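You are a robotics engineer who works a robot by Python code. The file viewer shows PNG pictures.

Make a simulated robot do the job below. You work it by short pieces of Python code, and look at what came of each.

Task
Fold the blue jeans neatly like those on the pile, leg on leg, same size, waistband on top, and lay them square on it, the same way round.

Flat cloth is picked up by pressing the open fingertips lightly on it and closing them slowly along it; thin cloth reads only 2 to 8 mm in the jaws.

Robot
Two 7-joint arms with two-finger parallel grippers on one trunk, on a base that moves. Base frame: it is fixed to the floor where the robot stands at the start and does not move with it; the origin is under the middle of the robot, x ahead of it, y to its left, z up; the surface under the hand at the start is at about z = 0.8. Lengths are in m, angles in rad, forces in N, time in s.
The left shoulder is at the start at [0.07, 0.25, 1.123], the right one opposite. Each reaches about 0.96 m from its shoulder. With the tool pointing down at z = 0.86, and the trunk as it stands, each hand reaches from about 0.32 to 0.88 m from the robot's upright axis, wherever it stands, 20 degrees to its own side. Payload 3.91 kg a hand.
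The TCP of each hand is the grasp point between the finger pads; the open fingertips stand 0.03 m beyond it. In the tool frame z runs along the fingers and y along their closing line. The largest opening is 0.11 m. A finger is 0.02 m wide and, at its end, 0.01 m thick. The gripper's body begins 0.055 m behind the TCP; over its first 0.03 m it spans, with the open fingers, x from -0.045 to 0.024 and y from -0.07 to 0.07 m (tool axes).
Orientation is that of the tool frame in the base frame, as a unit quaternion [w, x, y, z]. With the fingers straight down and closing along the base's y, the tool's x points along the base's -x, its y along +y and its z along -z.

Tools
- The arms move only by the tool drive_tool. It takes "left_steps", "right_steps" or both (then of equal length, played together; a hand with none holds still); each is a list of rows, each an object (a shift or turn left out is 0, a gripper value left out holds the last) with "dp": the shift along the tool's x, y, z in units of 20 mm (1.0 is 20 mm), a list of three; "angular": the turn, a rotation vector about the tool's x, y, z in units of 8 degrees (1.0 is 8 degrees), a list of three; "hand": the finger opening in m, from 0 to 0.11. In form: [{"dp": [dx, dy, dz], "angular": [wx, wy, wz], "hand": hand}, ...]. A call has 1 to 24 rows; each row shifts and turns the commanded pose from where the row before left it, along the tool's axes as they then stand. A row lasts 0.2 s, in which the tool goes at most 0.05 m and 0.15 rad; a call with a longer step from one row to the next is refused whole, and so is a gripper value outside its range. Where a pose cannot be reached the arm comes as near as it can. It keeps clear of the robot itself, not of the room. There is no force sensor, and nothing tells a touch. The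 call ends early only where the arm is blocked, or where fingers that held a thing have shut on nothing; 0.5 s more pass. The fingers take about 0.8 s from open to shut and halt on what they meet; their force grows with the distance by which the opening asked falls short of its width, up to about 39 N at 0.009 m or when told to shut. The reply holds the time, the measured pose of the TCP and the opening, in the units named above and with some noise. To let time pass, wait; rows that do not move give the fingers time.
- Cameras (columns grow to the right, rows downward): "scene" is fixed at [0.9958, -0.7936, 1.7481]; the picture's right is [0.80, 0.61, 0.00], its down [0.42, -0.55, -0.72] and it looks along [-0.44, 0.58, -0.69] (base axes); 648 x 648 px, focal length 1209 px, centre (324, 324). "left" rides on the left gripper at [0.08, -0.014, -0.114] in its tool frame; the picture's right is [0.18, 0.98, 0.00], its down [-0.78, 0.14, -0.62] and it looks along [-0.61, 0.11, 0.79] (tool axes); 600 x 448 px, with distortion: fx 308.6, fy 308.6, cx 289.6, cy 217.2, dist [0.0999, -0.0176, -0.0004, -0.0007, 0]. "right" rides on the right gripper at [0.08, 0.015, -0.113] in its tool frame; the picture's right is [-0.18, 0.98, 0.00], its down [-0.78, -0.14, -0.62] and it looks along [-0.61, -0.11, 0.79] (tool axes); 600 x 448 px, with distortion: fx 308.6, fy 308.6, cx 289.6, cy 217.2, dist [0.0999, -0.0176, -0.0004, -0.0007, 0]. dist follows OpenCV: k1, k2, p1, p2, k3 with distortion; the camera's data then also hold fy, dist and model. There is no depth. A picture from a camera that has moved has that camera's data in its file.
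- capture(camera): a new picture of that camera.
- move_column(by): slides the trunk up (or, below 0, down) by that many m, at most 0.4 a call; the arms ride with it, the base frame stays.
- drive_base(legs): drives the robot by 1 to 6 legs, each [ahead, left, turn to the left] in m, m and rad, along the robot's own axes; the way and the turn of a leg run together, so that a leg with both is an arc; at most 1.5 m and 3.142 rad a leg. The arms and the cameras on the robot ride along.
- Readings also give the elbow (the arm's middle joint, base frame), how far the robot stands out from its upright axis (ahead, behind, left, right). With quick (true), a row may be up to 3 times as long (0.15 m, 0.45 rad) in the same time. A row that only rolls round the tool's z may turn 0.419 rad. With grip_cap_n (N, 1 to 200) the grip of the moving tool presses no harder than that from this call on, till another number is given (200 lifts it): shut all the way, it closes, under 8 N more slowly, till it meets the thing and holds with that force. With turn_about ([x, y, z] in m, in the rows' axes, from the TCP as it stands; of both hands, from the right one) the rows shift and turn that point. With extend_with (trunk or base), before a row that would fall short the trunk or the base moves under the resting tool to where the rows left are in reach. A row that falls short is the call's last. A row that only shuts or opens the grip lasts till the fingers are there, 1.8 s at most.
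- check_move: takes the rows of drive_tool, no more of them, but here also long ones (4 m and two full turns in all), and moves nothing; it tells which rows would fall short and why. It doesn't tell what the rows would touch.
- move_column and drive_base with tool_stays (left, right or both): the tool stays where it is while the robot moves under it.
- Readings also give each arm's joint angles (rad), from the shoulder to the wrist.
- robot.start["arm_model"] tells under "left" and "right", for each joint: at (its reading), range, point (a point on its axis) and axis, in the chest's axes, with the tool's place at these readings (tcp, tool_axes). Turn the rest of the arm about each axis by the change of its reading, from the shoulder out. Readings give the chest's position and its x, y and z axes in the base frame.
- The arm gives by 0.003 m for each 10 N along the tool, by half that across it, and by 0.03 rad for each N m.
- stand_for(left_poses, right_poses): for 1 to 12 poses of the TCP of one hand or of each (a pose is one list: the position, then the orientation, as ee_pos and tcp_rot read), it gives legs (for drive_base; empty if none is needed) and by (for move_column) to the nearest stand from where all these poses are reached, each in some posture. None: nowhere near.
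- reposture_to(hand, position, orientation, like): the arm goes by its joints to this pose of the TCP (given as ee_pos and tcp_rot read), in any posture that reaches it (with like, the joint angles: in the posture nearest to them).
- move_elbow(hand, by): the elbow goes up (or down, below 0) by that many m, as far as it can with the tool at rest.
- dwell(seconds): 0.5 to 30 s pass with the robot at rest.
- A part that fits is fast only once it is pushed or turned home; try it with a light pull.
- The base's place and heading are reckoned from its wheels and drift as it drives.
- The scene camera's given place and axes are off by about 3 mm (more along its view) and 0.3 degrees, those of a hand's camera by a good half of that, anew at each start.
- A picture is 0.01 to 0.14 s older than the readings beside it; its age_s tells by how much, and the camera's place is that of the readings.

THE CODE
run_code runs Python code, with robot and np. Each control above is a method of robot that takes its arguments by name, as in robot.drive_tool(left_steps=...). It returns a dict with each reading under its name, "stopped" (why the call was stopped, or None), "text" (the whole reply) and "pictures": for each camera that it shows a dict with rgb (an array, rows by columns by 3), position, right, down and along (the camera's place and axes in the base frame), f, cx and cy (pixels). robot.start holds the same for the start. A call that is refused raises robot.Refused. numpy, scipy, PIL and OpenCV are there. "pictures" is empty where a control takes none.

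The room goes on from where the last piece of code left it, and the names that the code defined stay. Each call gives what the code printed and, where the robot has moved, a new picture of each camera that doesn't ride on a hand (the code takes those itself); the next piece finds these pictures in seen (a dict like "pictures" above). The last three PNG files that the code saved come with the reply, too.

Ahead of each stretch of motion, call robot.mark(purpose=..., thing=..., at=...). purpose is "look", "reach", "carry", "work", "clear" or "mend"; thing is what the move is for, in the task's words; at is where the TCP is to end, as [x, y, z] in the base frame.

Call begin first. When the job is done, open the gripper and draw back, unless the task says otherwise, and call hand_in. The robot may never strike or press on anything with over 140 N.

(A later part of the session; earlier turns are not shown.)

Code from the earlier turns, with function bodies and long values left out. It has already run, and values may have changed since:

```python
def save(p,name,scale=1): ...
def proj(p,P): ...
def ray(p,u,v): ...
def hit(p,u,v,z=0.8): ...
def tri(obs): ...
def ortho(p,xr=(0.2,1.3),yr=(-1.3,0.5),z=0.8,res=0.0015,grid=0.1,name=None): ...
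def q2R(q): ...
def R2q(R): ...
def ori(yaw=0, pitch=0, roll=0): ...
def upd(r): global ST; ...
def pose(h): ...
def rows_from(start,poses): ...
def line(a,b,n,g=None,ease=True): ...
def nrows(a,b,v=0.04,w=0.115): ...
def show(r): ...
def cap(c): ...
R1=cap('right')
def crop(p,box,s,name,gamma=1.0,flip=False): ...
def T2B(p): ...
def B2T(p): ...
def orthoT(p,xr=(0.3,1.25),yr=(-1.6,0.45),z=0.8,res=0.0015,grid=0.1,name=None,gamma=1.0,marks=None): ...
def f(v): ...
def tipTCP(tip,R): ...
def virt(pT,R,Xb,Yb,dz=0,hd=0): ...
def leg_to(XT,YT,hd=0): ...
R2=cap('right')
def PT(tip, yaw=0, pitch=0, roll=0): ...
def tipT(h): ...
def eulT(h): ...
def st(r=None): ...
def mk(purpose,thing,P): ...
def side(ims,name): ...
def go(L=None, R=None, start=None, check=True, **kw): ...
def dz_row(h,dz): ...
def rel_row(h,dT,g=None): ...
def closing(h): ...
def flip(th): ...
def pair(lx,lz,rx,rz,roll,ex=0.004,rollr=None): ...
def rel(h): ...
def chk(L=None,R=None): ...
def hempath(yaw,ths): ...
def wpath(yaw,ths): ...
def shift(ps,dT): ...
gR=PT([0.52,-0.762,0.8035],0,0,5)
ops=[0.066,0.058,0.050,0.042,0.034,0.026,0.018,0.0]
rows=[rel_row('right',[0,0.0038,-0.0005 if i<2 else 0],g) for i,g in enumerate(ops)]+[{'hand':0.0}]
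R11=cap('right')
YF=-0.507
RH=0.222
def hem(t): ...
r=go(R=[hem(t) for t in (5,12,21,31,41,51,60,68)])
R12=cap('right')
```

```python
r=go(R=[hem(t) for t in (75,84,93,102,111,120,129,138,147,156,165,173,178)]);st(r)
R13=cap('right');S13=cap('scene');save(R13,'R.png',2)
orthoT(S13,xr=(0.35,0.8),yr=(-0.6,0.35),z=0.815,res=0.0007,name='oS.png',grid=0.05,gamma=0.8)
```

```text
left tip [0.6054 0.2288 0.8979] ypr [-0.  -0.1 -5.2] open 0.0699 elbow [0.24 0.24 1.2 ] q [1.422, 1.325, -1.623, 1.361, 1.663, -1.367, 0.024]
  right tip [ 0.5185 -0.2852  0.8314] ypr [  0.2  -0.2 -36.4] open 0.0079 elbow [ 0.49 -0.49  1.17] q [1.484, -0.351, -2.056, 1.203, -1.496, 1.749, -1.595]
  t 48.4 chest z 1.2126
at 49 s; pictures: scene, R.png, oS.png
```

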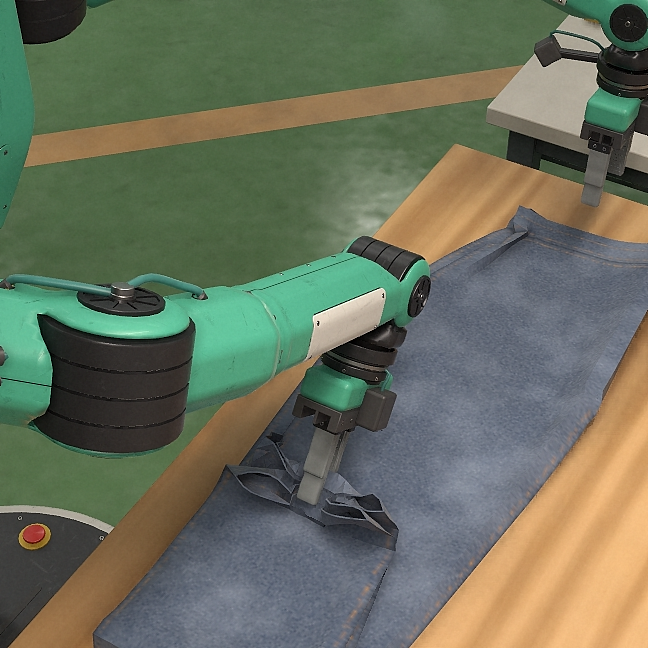

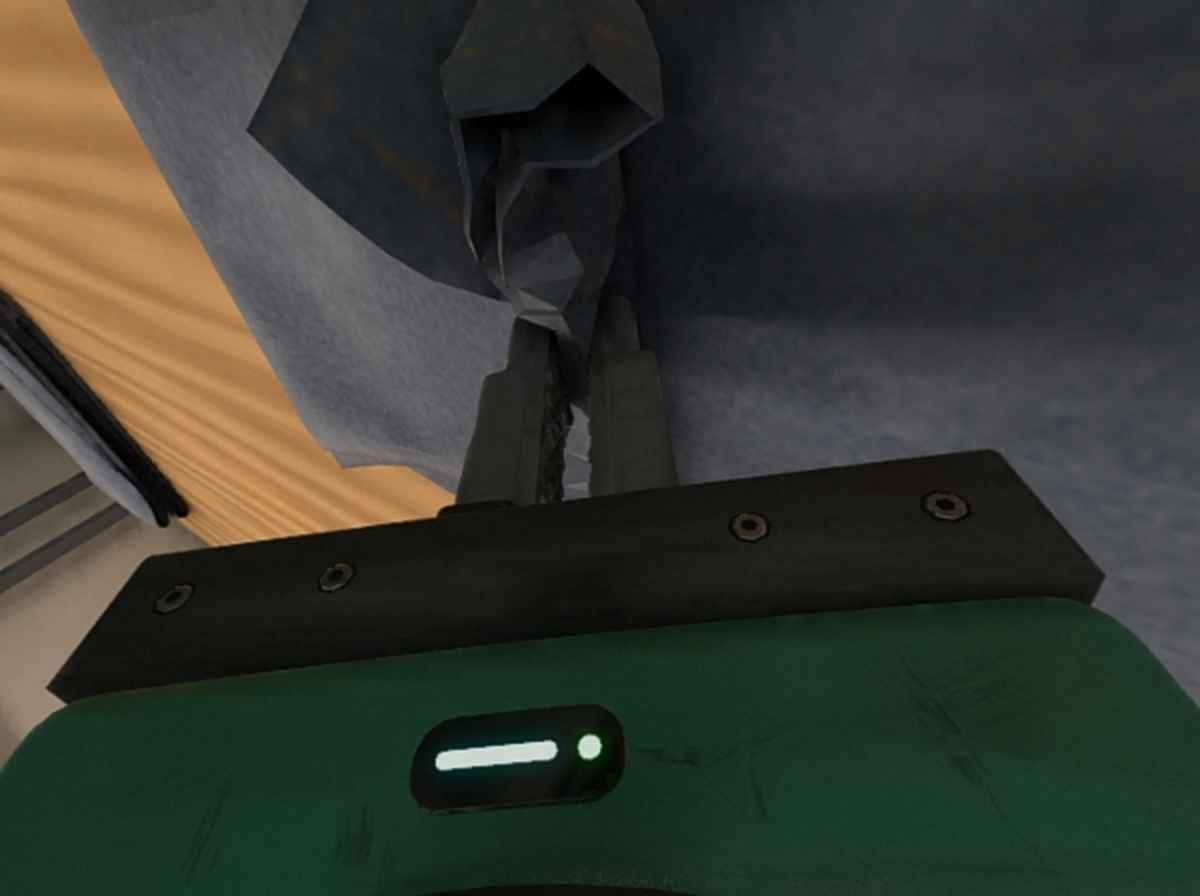

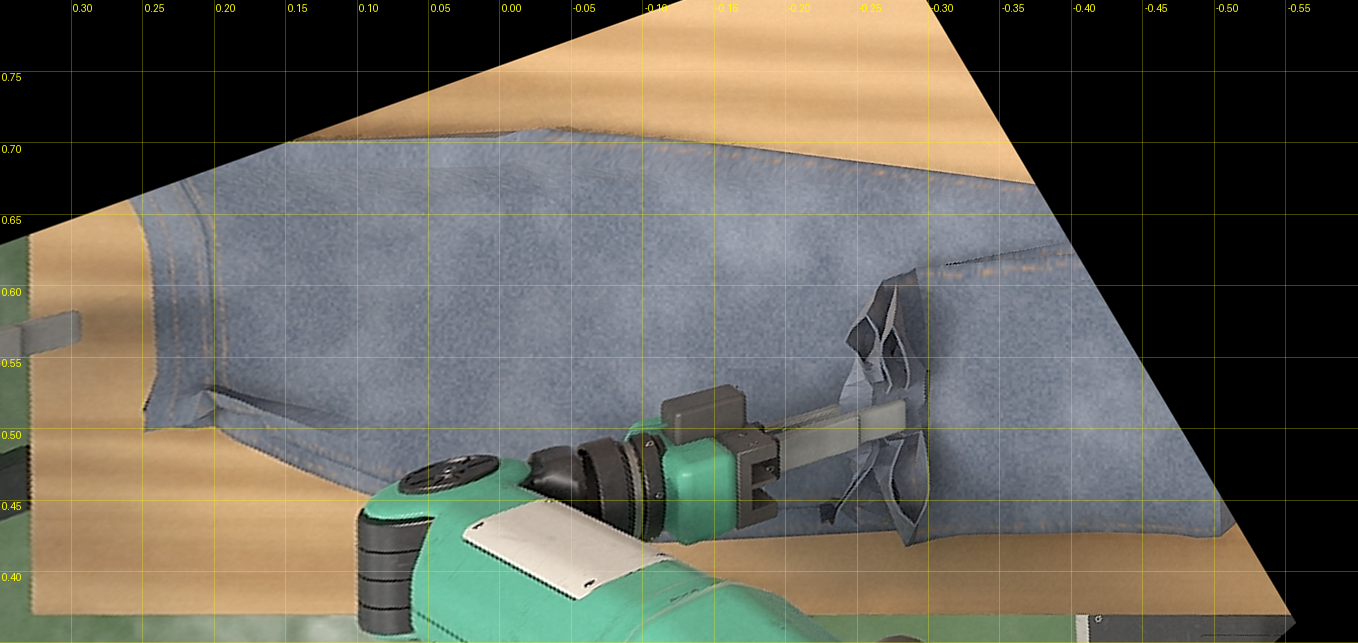

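```python
seq=[PT([0.52,y,z],0,0,ro)+(g,) for y,z,ro,g in [(-0.276,0.829,-31,None),(-0.268,0.828,-26,None),(-0.262,0.828,-21,0.025),(-0.250,0.827,-16,0.04),(-0.232,0.825,-11,0.04),(-0.212,0.823,-7,0.04),(-0.192,0.822,-4,0.04),(-0.180,0.835,-1,0.04),(-0.185,0.865,0,0.04),(-0.215,0.895,0,0.04)]]
seq+=line(seq[-1][:2],PT([0.56,-0.50,0.96],0,0,0),8,0.04,ease=False)
mk('clear','hems of the blue jeans',seq[-1])
r=go(R=seq);st(r)
R14=cap('right');S14=cap('scene');save(R14,'R.png',2)
orthoT(S14,xr=(0.35,0.8),yr=(-0.6,0.35),z=0.815,res=0.0007,name='oS.png',grid=0.05,gamma=0.8)
```

```text
left tip [0.6055 0.2288 0.8979] ypr [-0.  -0.1 -5.2] open 0.0699 elbow [0.24 0.24 1.19] q [1.426, 1.326, -1.621, 1.358, 1.665, -1.372, 0.019]
  right tip [ 0.5592 -0.5006  0.9605] ypr [ 0.2  0.3 -0.1] open 0.0396 elbow [ 0.46 -0.85  1.25] q [1.702, 0.597, -1.801, 1.974, -1.539, 1.386, -1.787]
  t 53.5 chest z 1.2092
at 54 s; pictures: scene, R.png, oS.png
```

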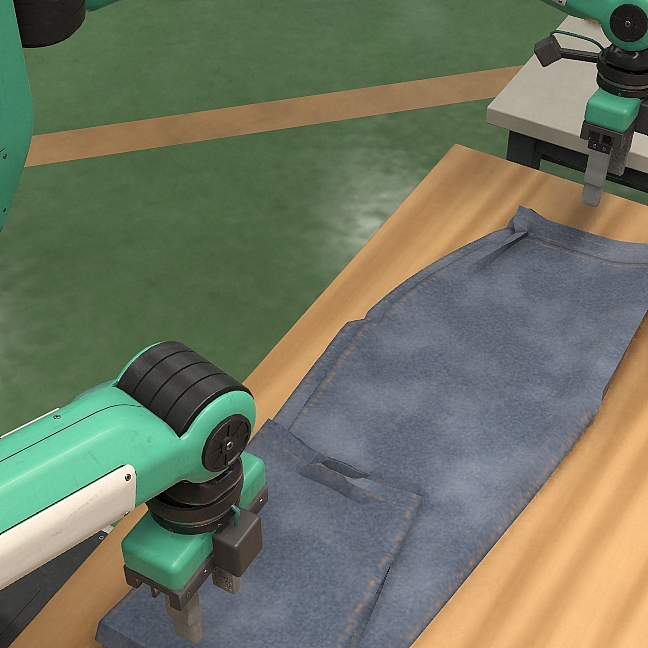

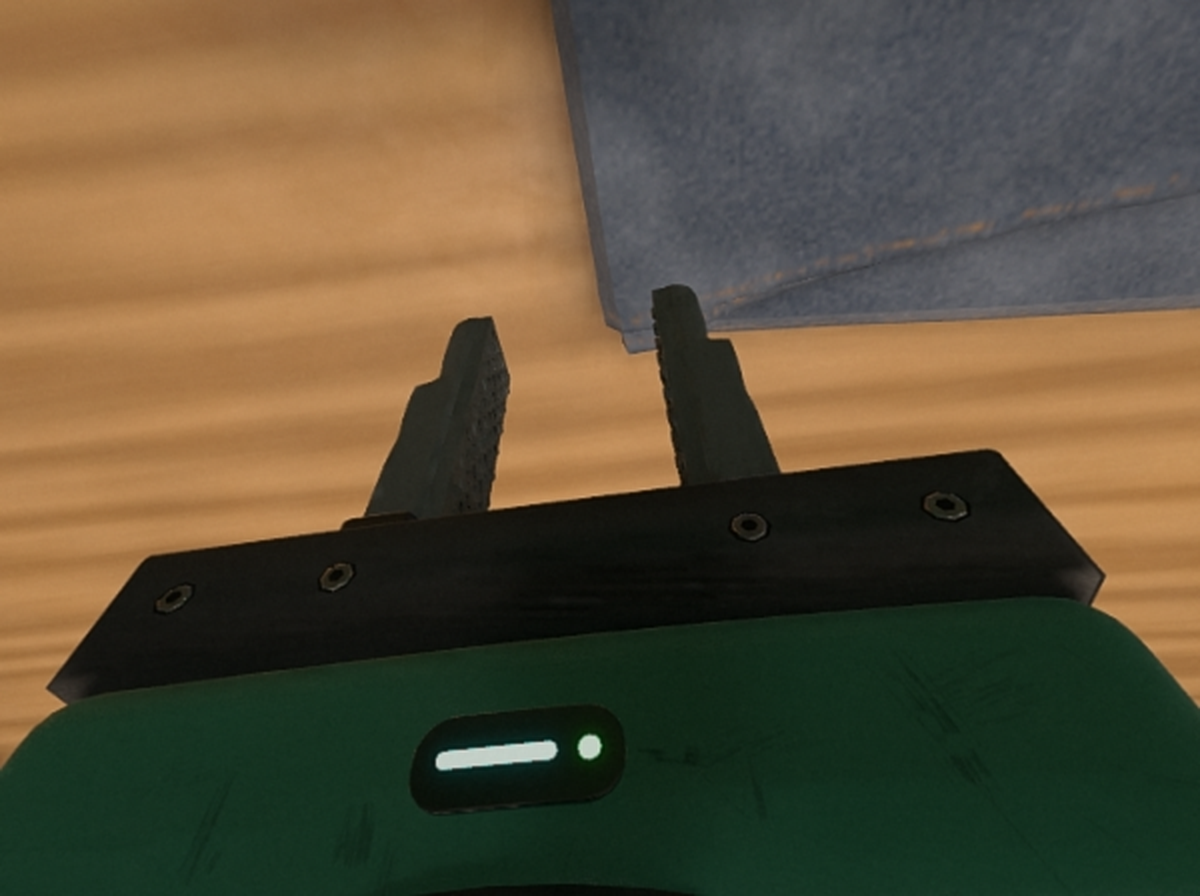

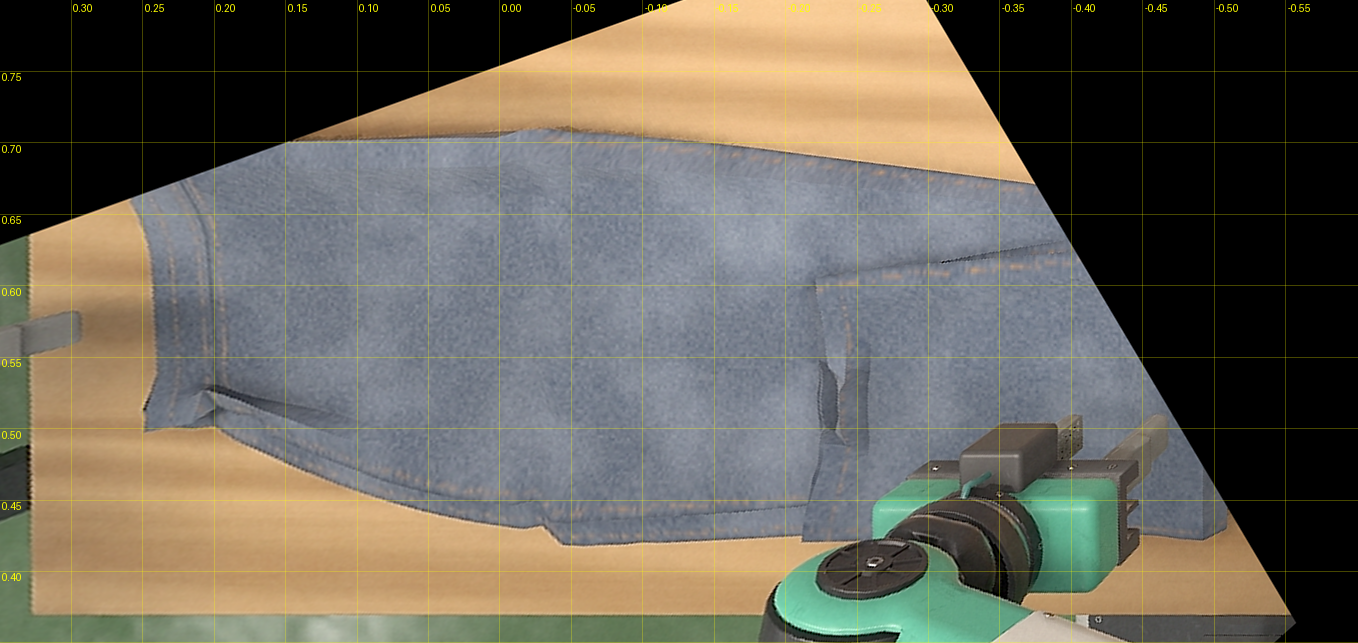

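```python
orthoT(R14,xr=(0.4,0.8),yr=(-0.65,-0.2),z=0.82,res=0.0005,name='oR.png',grid=0.05,gamma=0.7)
crop(S14,(240,400,440,540),6,'c1.png',0.8)
print(B2T(hit(S14,95,639,0.83)),B2T(hit(S14,95,639,0.82)),B2T(hit(R14,300,130,0.82)),B2T(hit(R14,277,5,0.82)))
```

```text
[ 0.43824862 -0.51407464  0.83      ] [ 0.43323255 -0.50984921  0.82      ] [ 0.59675058 -0.49830913  0.82      ] [ 0.50052799 -0.50081384  0.82      ]
at 54 s; pictures: oR.png, c1.png
```

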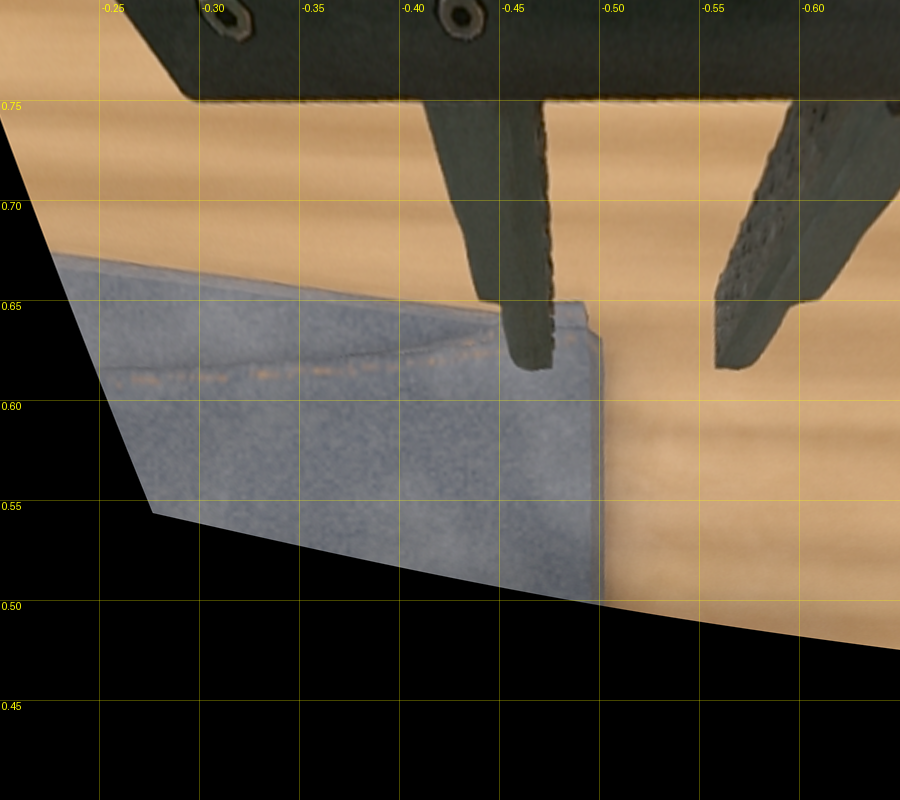

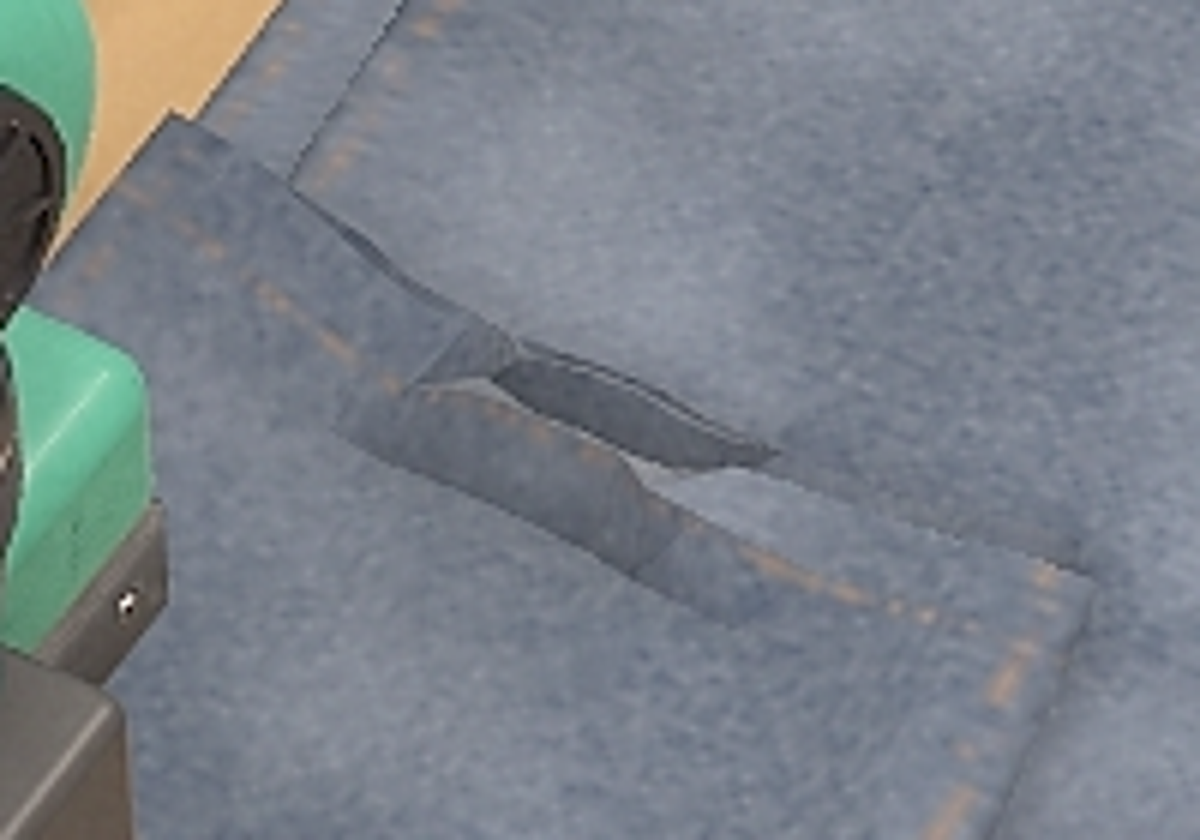

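```python
gL=PT([0.592,0.227,0.8035],0,0,-5);wR=PT([0.56,-0.80,0.97],0,0,25)
mk('reach','waistband of the blue jeans',gL)
n=9
r=go(L=line(pose('left'),gL,n),R=line(pose('right'),wR,n,0.09));st(r)
L15=cap('left');R15=cap('right');save(L15,'L.png',2);save(R15,'R.png',2)
```

```text
left tip [0.5921 0.2263 0.8057] ypr [ 0.1  0.1 -5.1] open 0.0697 elbow [0.25 0.24 1.17] q [1.251, 1.286, -1.651, 1.309, 1.679, -1.171, -0.007]
  right tip [ 0.5605 -0.799   0.9696] ypr [ 0.2 -0.2 24.8] open 0.0903 elbow [ 0.22 -1.03  1.21] q [1.595, 1.367, -1.705, 1.813, -1.187, 1.292, -2.78]
  t 56.5 chest z 1.2115
at 57 s; pictures: scene, L.png, R.png
```

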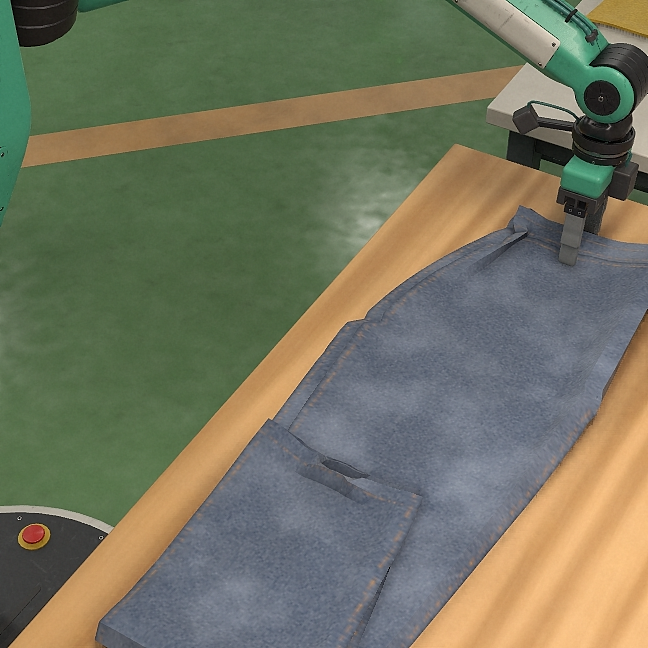

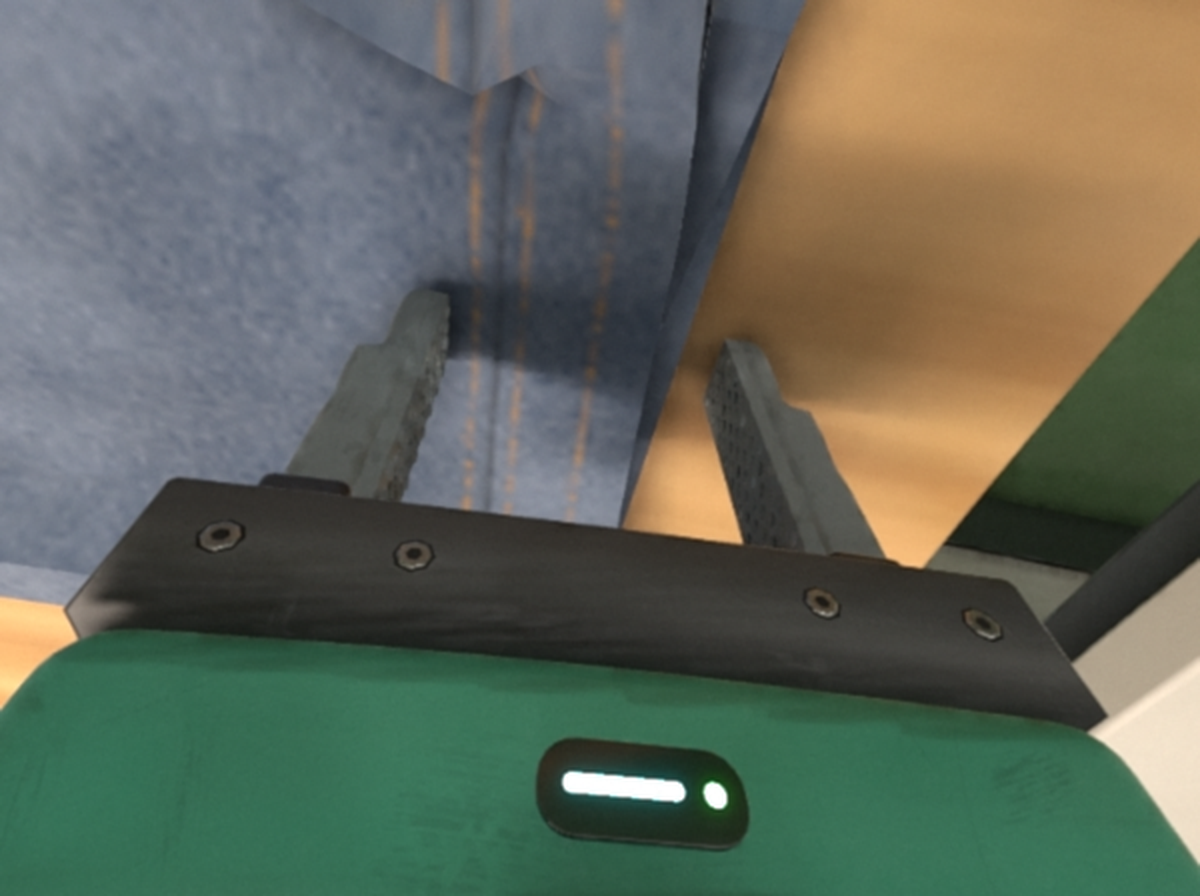

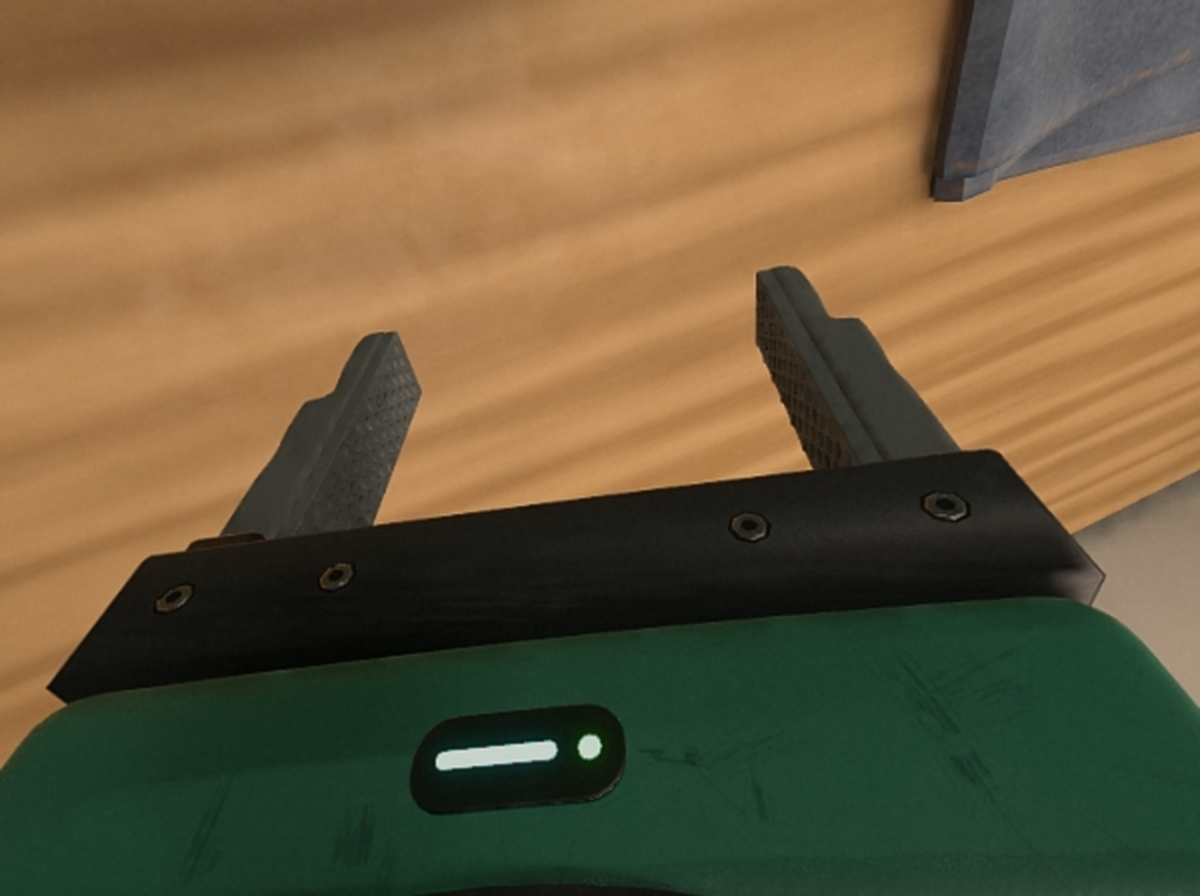

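```python
ops=[0.066,0.058,0.050,0.042,0.034,0.026,0.018,0.0]
rows=[rel_row('left',[0,-0.0038,0],g) for i,g in enumerate(ops)]+[{'hand':0.0}]
r=upd(robot.drive_tool(left_steps=rows,grip_cap_n=24));st(r)
L16=cap('left');save(L16,'L0.png',2)
YW=-0.1335;RW=0.330
def wst(t):
    a=np.radians(t)
    roll=-(5+8*np.sin(np.radians(min(t*2,180)))-40*(t/180)**1.5)
    return PT([0.592,YW+RW*np.cos(a),0.806+0.25*np.sin(a)+0.036*t/180],0,0,roll)+(None,)
if 0.004<r['left_opening']<0.03:
    mk('work','waistband of the blue jeans',wst(180))
    r=go(L=[wst(t) for t in (3,8,15,22,29,36,43,50,57,63)]);st(r)
    L16=cap('left');save(L16,'L.png',2)
```

```text
left tip [0.5923 0.1957 0.8079] ypr [ 0.2  0.2 -5.1] open 0.0148 elbow [0.25 0.24 1.17] q [1.283, 1.288, -1.686, 1.391, 1.656, -1.157, 0.082]
  right tip [ 0.5596 -0.7993  0.97  ] ypr [ 0.1 -0.2 24.8] open 0.0903 elbow [ 0.22 -1.03  1.21] q [1.595, 1.367, -1.705, 1.815, -1.187, 1.292, -2.779]
  t 58.8 chest z 1.2115
  left tip [0.5912 0.0167 1.038 ] ypr [-0.4 -0.3 -3. ] open 0.0135 elbow [0.28 0.23 1.22] q [1.641, 1.225, -1.531, 1.84, 1.665, -1.637, 0.62]
  right tip [ 0.5602 -0.7981  0.9702] ypr [ 0.1 -0.2 24.8] open 0.0903 elbow [ 0.22 -1.03  1.21] q [1.595, 1.368, -1.703, 1.817, -1.189, 1.292, -2.779]
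  t 61.5 chest z 1.2115
at 62 s; pictures: scene, L0.png, L.png
```

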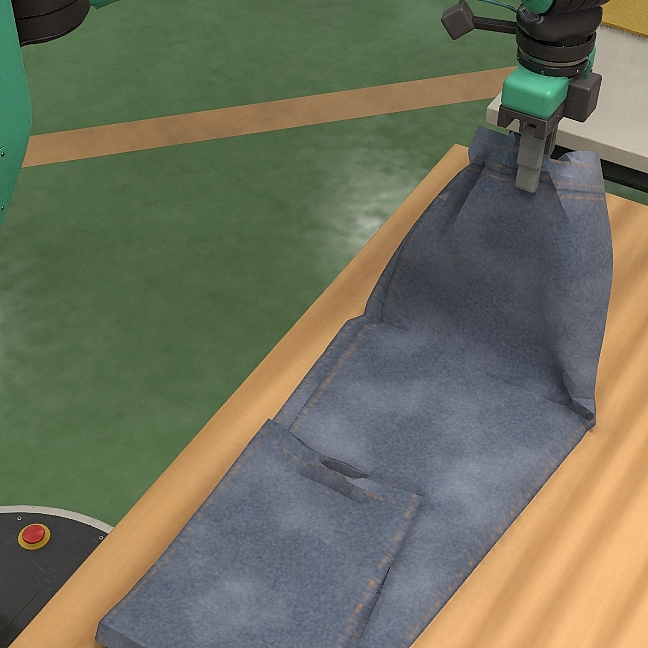

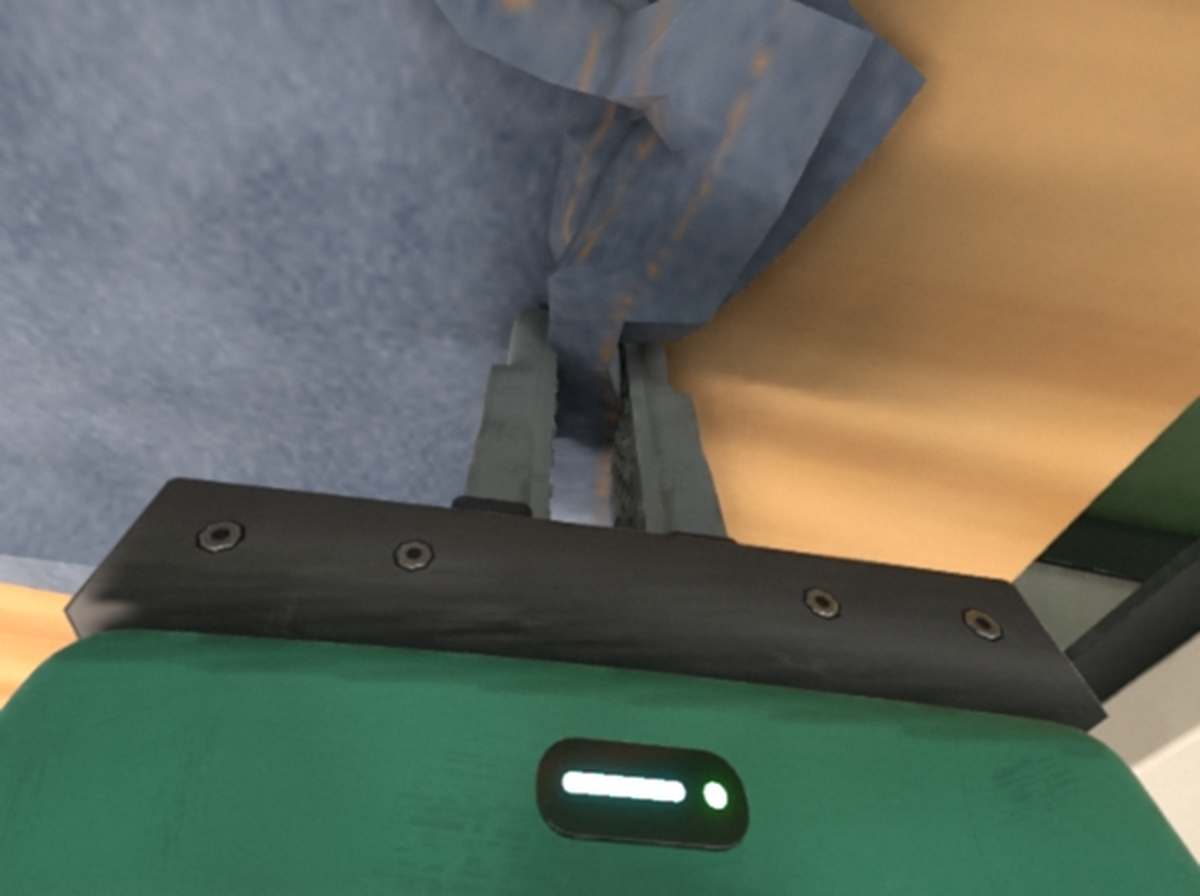

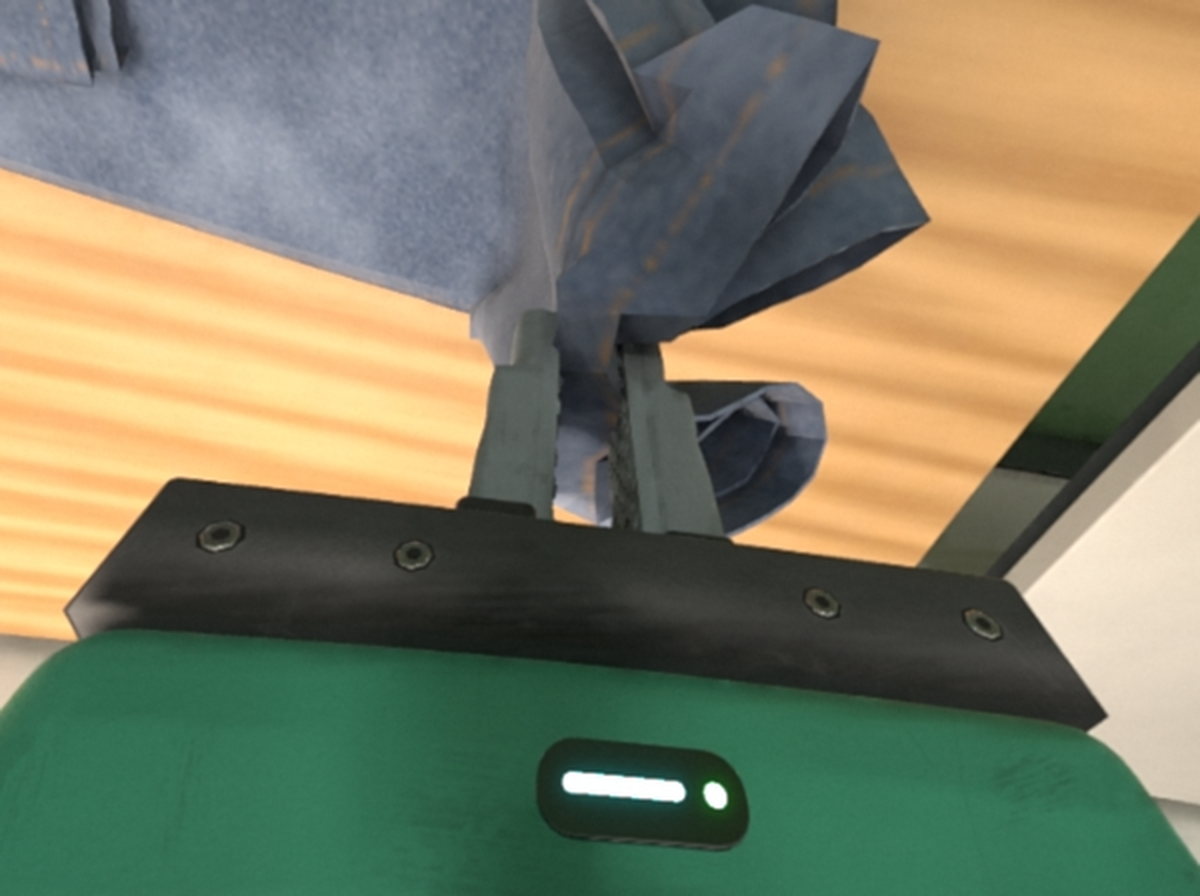

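```python
r=go(L=[wst(t) for t in (68,75,82,89,96,103,110,117,124,131,138,145,152,159,166,172,177)]);st(r)
L17=cap('left');R17=cap('right');S17=cap('scene');save(L17,'L.png',2);save(R17,'R.png',2)
orthoT(S17,xr=(0.35,0.8),yr=(-0.6,0.05),z=0.83,res=0.0007,name='oS.png',grid=0.05,gamma=0.8)
```

```text
left tip [ 0.5945 -0.4643  0.8538] ypr [-0.2  0.3 33.8] open 0.013 elbow [ 0.51 -0.25  1.18] q [1.499, -0.223, -1.977, 1.157, 1.553, -1.763, 1.393]
  right tip [ 0.5603 -0.7997  0.9694] ypr [ 0.1 -0.2 24.8] open 0.0903 elbow [ 0.22 -1.03  1.22] q [1.632, 1.367, -1.745, 1.822, -1.185, 1.283, -2.777]
  t 67.4 chest z 1.2123
at 68 s; pictures: scene, L.png, R.png, oS.png
```

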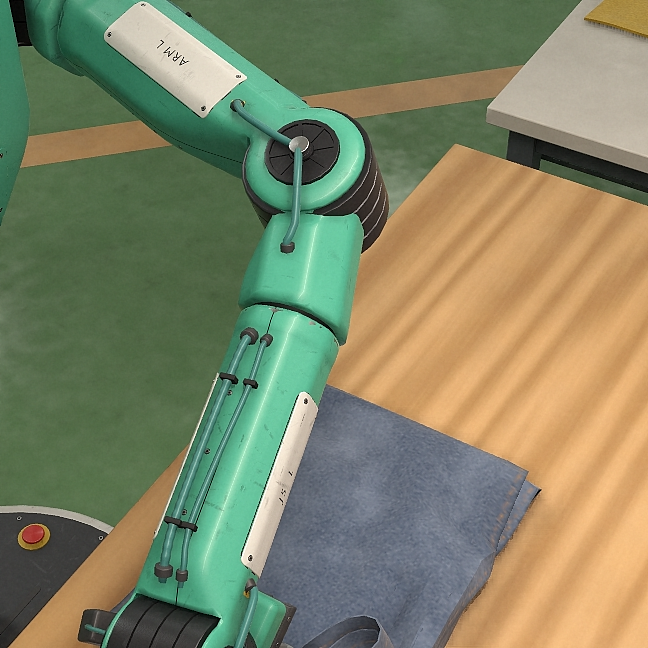

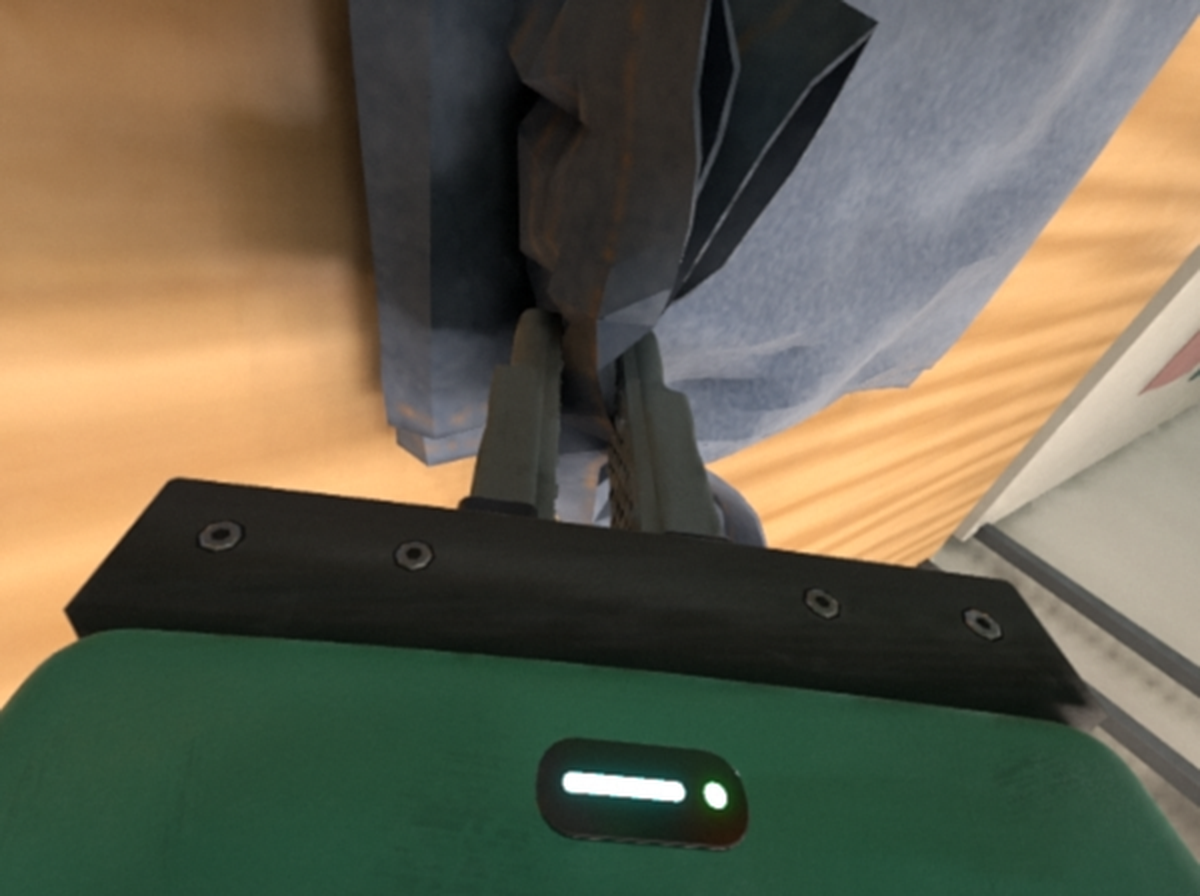

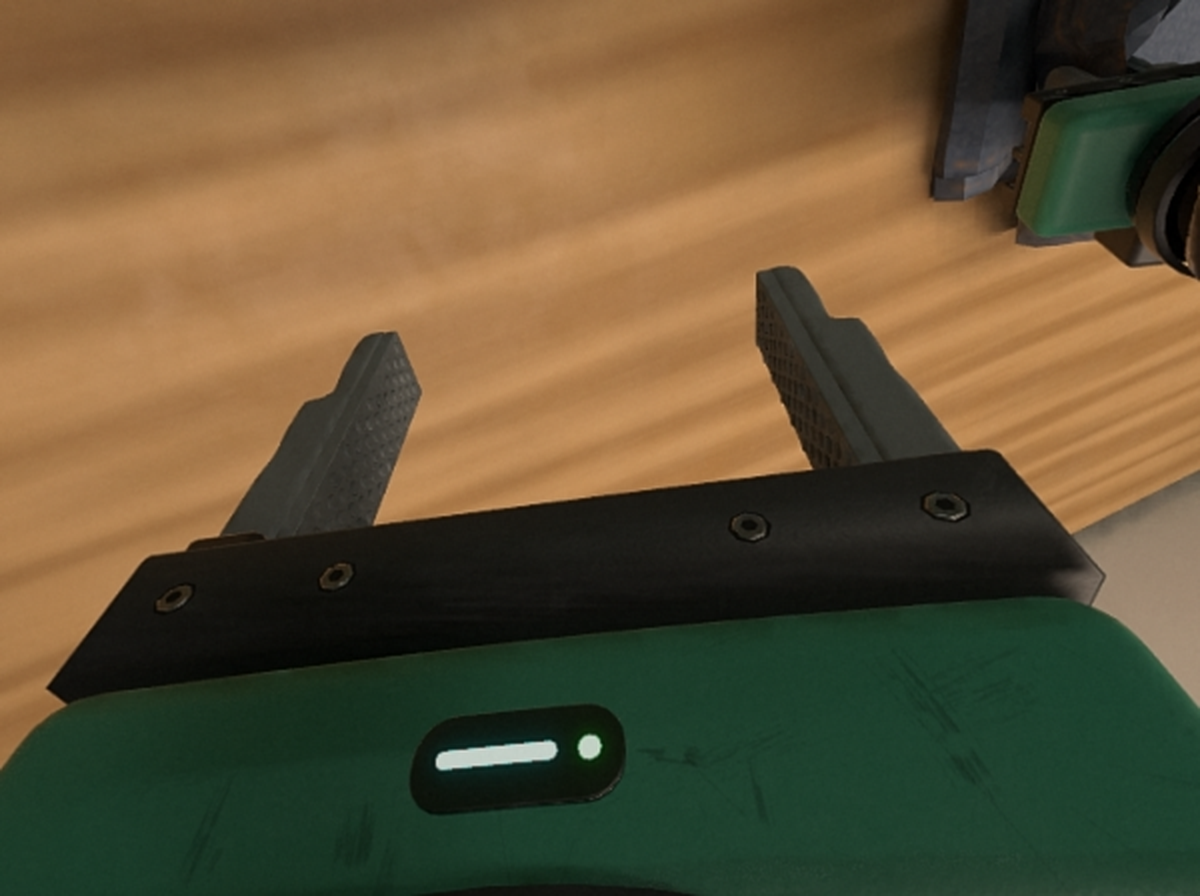

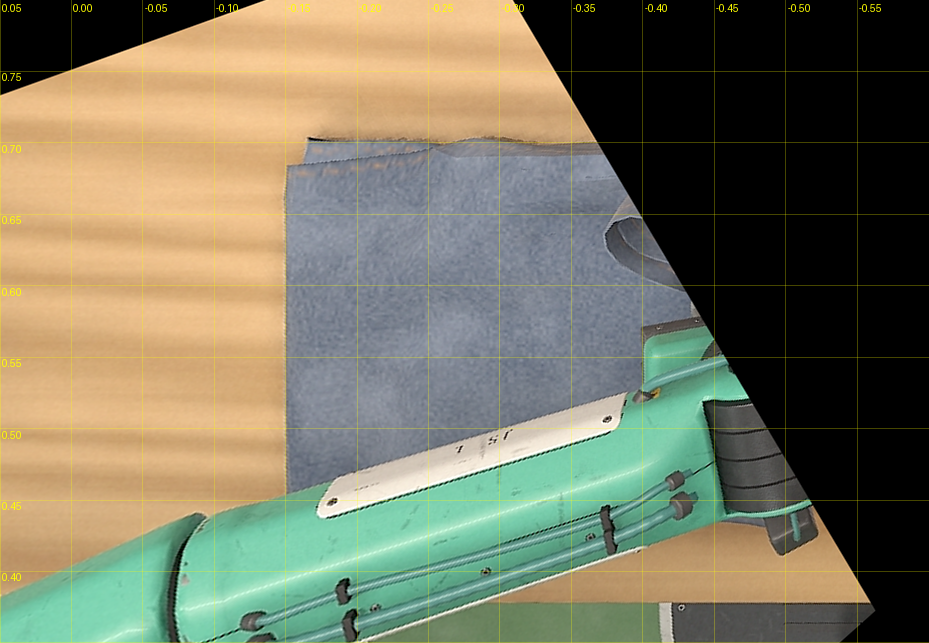

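```python
X,e=tri([(L17,932/2,368/2),(S17,528,471)]);print('apex far corner',B2T(X).round(3),e)
for z in (0.82,0.83,0.84):
    print(z,B2T(hit(L17,1100/2,140/2,z)).round(3),B2T(hit(S17,430,428,z)).round(3),'knee',B2T(hit(L17,365/2,200/2,z)).round(3))
X,e=tri([(L17,428/2,465/2),(R17,965/2,200/2)]);print('knee far corner top',B2T(X).round(3),e)
X,e=tri([(L17,396/2,430/2),(R17,935/2,180/2)]);print('knee far corner',B2T(X).round(3),e)
# pile length from two views
for z in (0.82,0.83,0.84):
    print(z,'R1',B2T(hit(R1,640/2,364/2,z)).round(3),B2T(hit(R1,395/2,312/2,z)).round(3),'R2',B2T(hit(R2,535/2,218/2,z)).round(3),B2T(hit(R2,70/2,85/2,z)).round(3))
```

```text
apex far corner [ 0.685 -0.148  0.824] [np.float64(0.002334835625318232), np.float64(0.002334835625318396)]
0.82 [ 0.555 -0.122  0.82 ] [ 0.573 -0.142  0.82 ] knee [ 0.569 -0.507  0.82 ]
0.83 [ 0.552 -0.152  0.83 ] [ 0.577 -0.15   0.83 ] knee [ 0.566 -0.511  0.83 ]
0.84 [ 0.55  -0.182  0.84 ] [ 0.58  -0.158  0.84 ] knee [ 0.562 -0.514  0.84 ]
knee far corner top [ 0.645 -0.496  0.834] [np.float64(0.0014837171849123292), np.float64(0.001483717184912153)]
knee far corner [ 0.636 -0.502  0.82 ] [np.float64(0.002032150531144032), np.float64(0.002032150531143994)]
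0.82 R1 [ 1.056 -1.26   0.82 ] [ 0.658 -1.323  0.82 ] R2 [ 1.036 -1.264  0.82 ] [ 0.648 -1.393  0.82 ]
0.83 R1 [ 1.044 -1.248  0.83 ] [ 0.653 -1.31   0.83 ] R2 [ 1.029 -1.256  0.83 ] [ 0.649 -1.382  0.83 ]
0.84 R1 [ 1.031 -1.236  0.84 ] [ 0.649 -1.297  0.84 ] R2 [ 1.022 -1.248  0.84 ] [ 0.649 -1.372  0.84 ]
at 68 s; pictures: none, as the robot has not moved
```

```python
seq=[PT([0.593,y,z],0,0,ro)+(g,) for y,z,ro,g in [(-0.467,0.849,30,None),(-0.472,0.848,24,0.028),(-0.484,0.848,18,0.045),(-0.500,0.846,12,0.045),(-0.518,0.844,7,0.045),(-0.536,0.841,3,0.045),(-0.552,0.841,0,0.045),(-0.560,0.862,0,0.045),(-0.552,0.895,0,0.045),(-0.525,0.925,0,0.045)]]
wL=PT([0.62,0.0,1.10],-90,28,0)
seq+=line(seq[-1][:2],wL,14,0.045,ease=False)
mk('clear','waistband of the blue jeans',seq[-1])
r=go(L=seq)
if r: 
    st(r)
    L18=cap('left');R18=cap('right');S18=cap('scene');save(L18,'L.png',2);save(R18,'R.png',2)
    a=orthoT(L18,xr=(0.35,0.8),yr=(-0.62,-0.05),z=0.835,res=0.0007,name='oL.png',grid=0.05)
```

```text
left tip [6.1690e-01 6.0000e-04 1.1014e+00] ypr [-89.8  27.8  -0.2] open 0.0449 elbow [0.27 0.23 1.22] q [1.6, 1.236, -1.388, 1.634, 2.037, -1.574, -1.115]
  right tip [ 0.5604 -0.799   0.9695] ypr [ 0.1 -0.2 24.8] open 0.0903 elbow [ 0.22 -1.03  1.22] q [1.63, 1.367, -1.747, 1.817, -1.182, 1.283, -2.782]
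  t 72.9 chest z 1.2123
at 73 s; pictures: scene, L.png, R.png, oL.png
```

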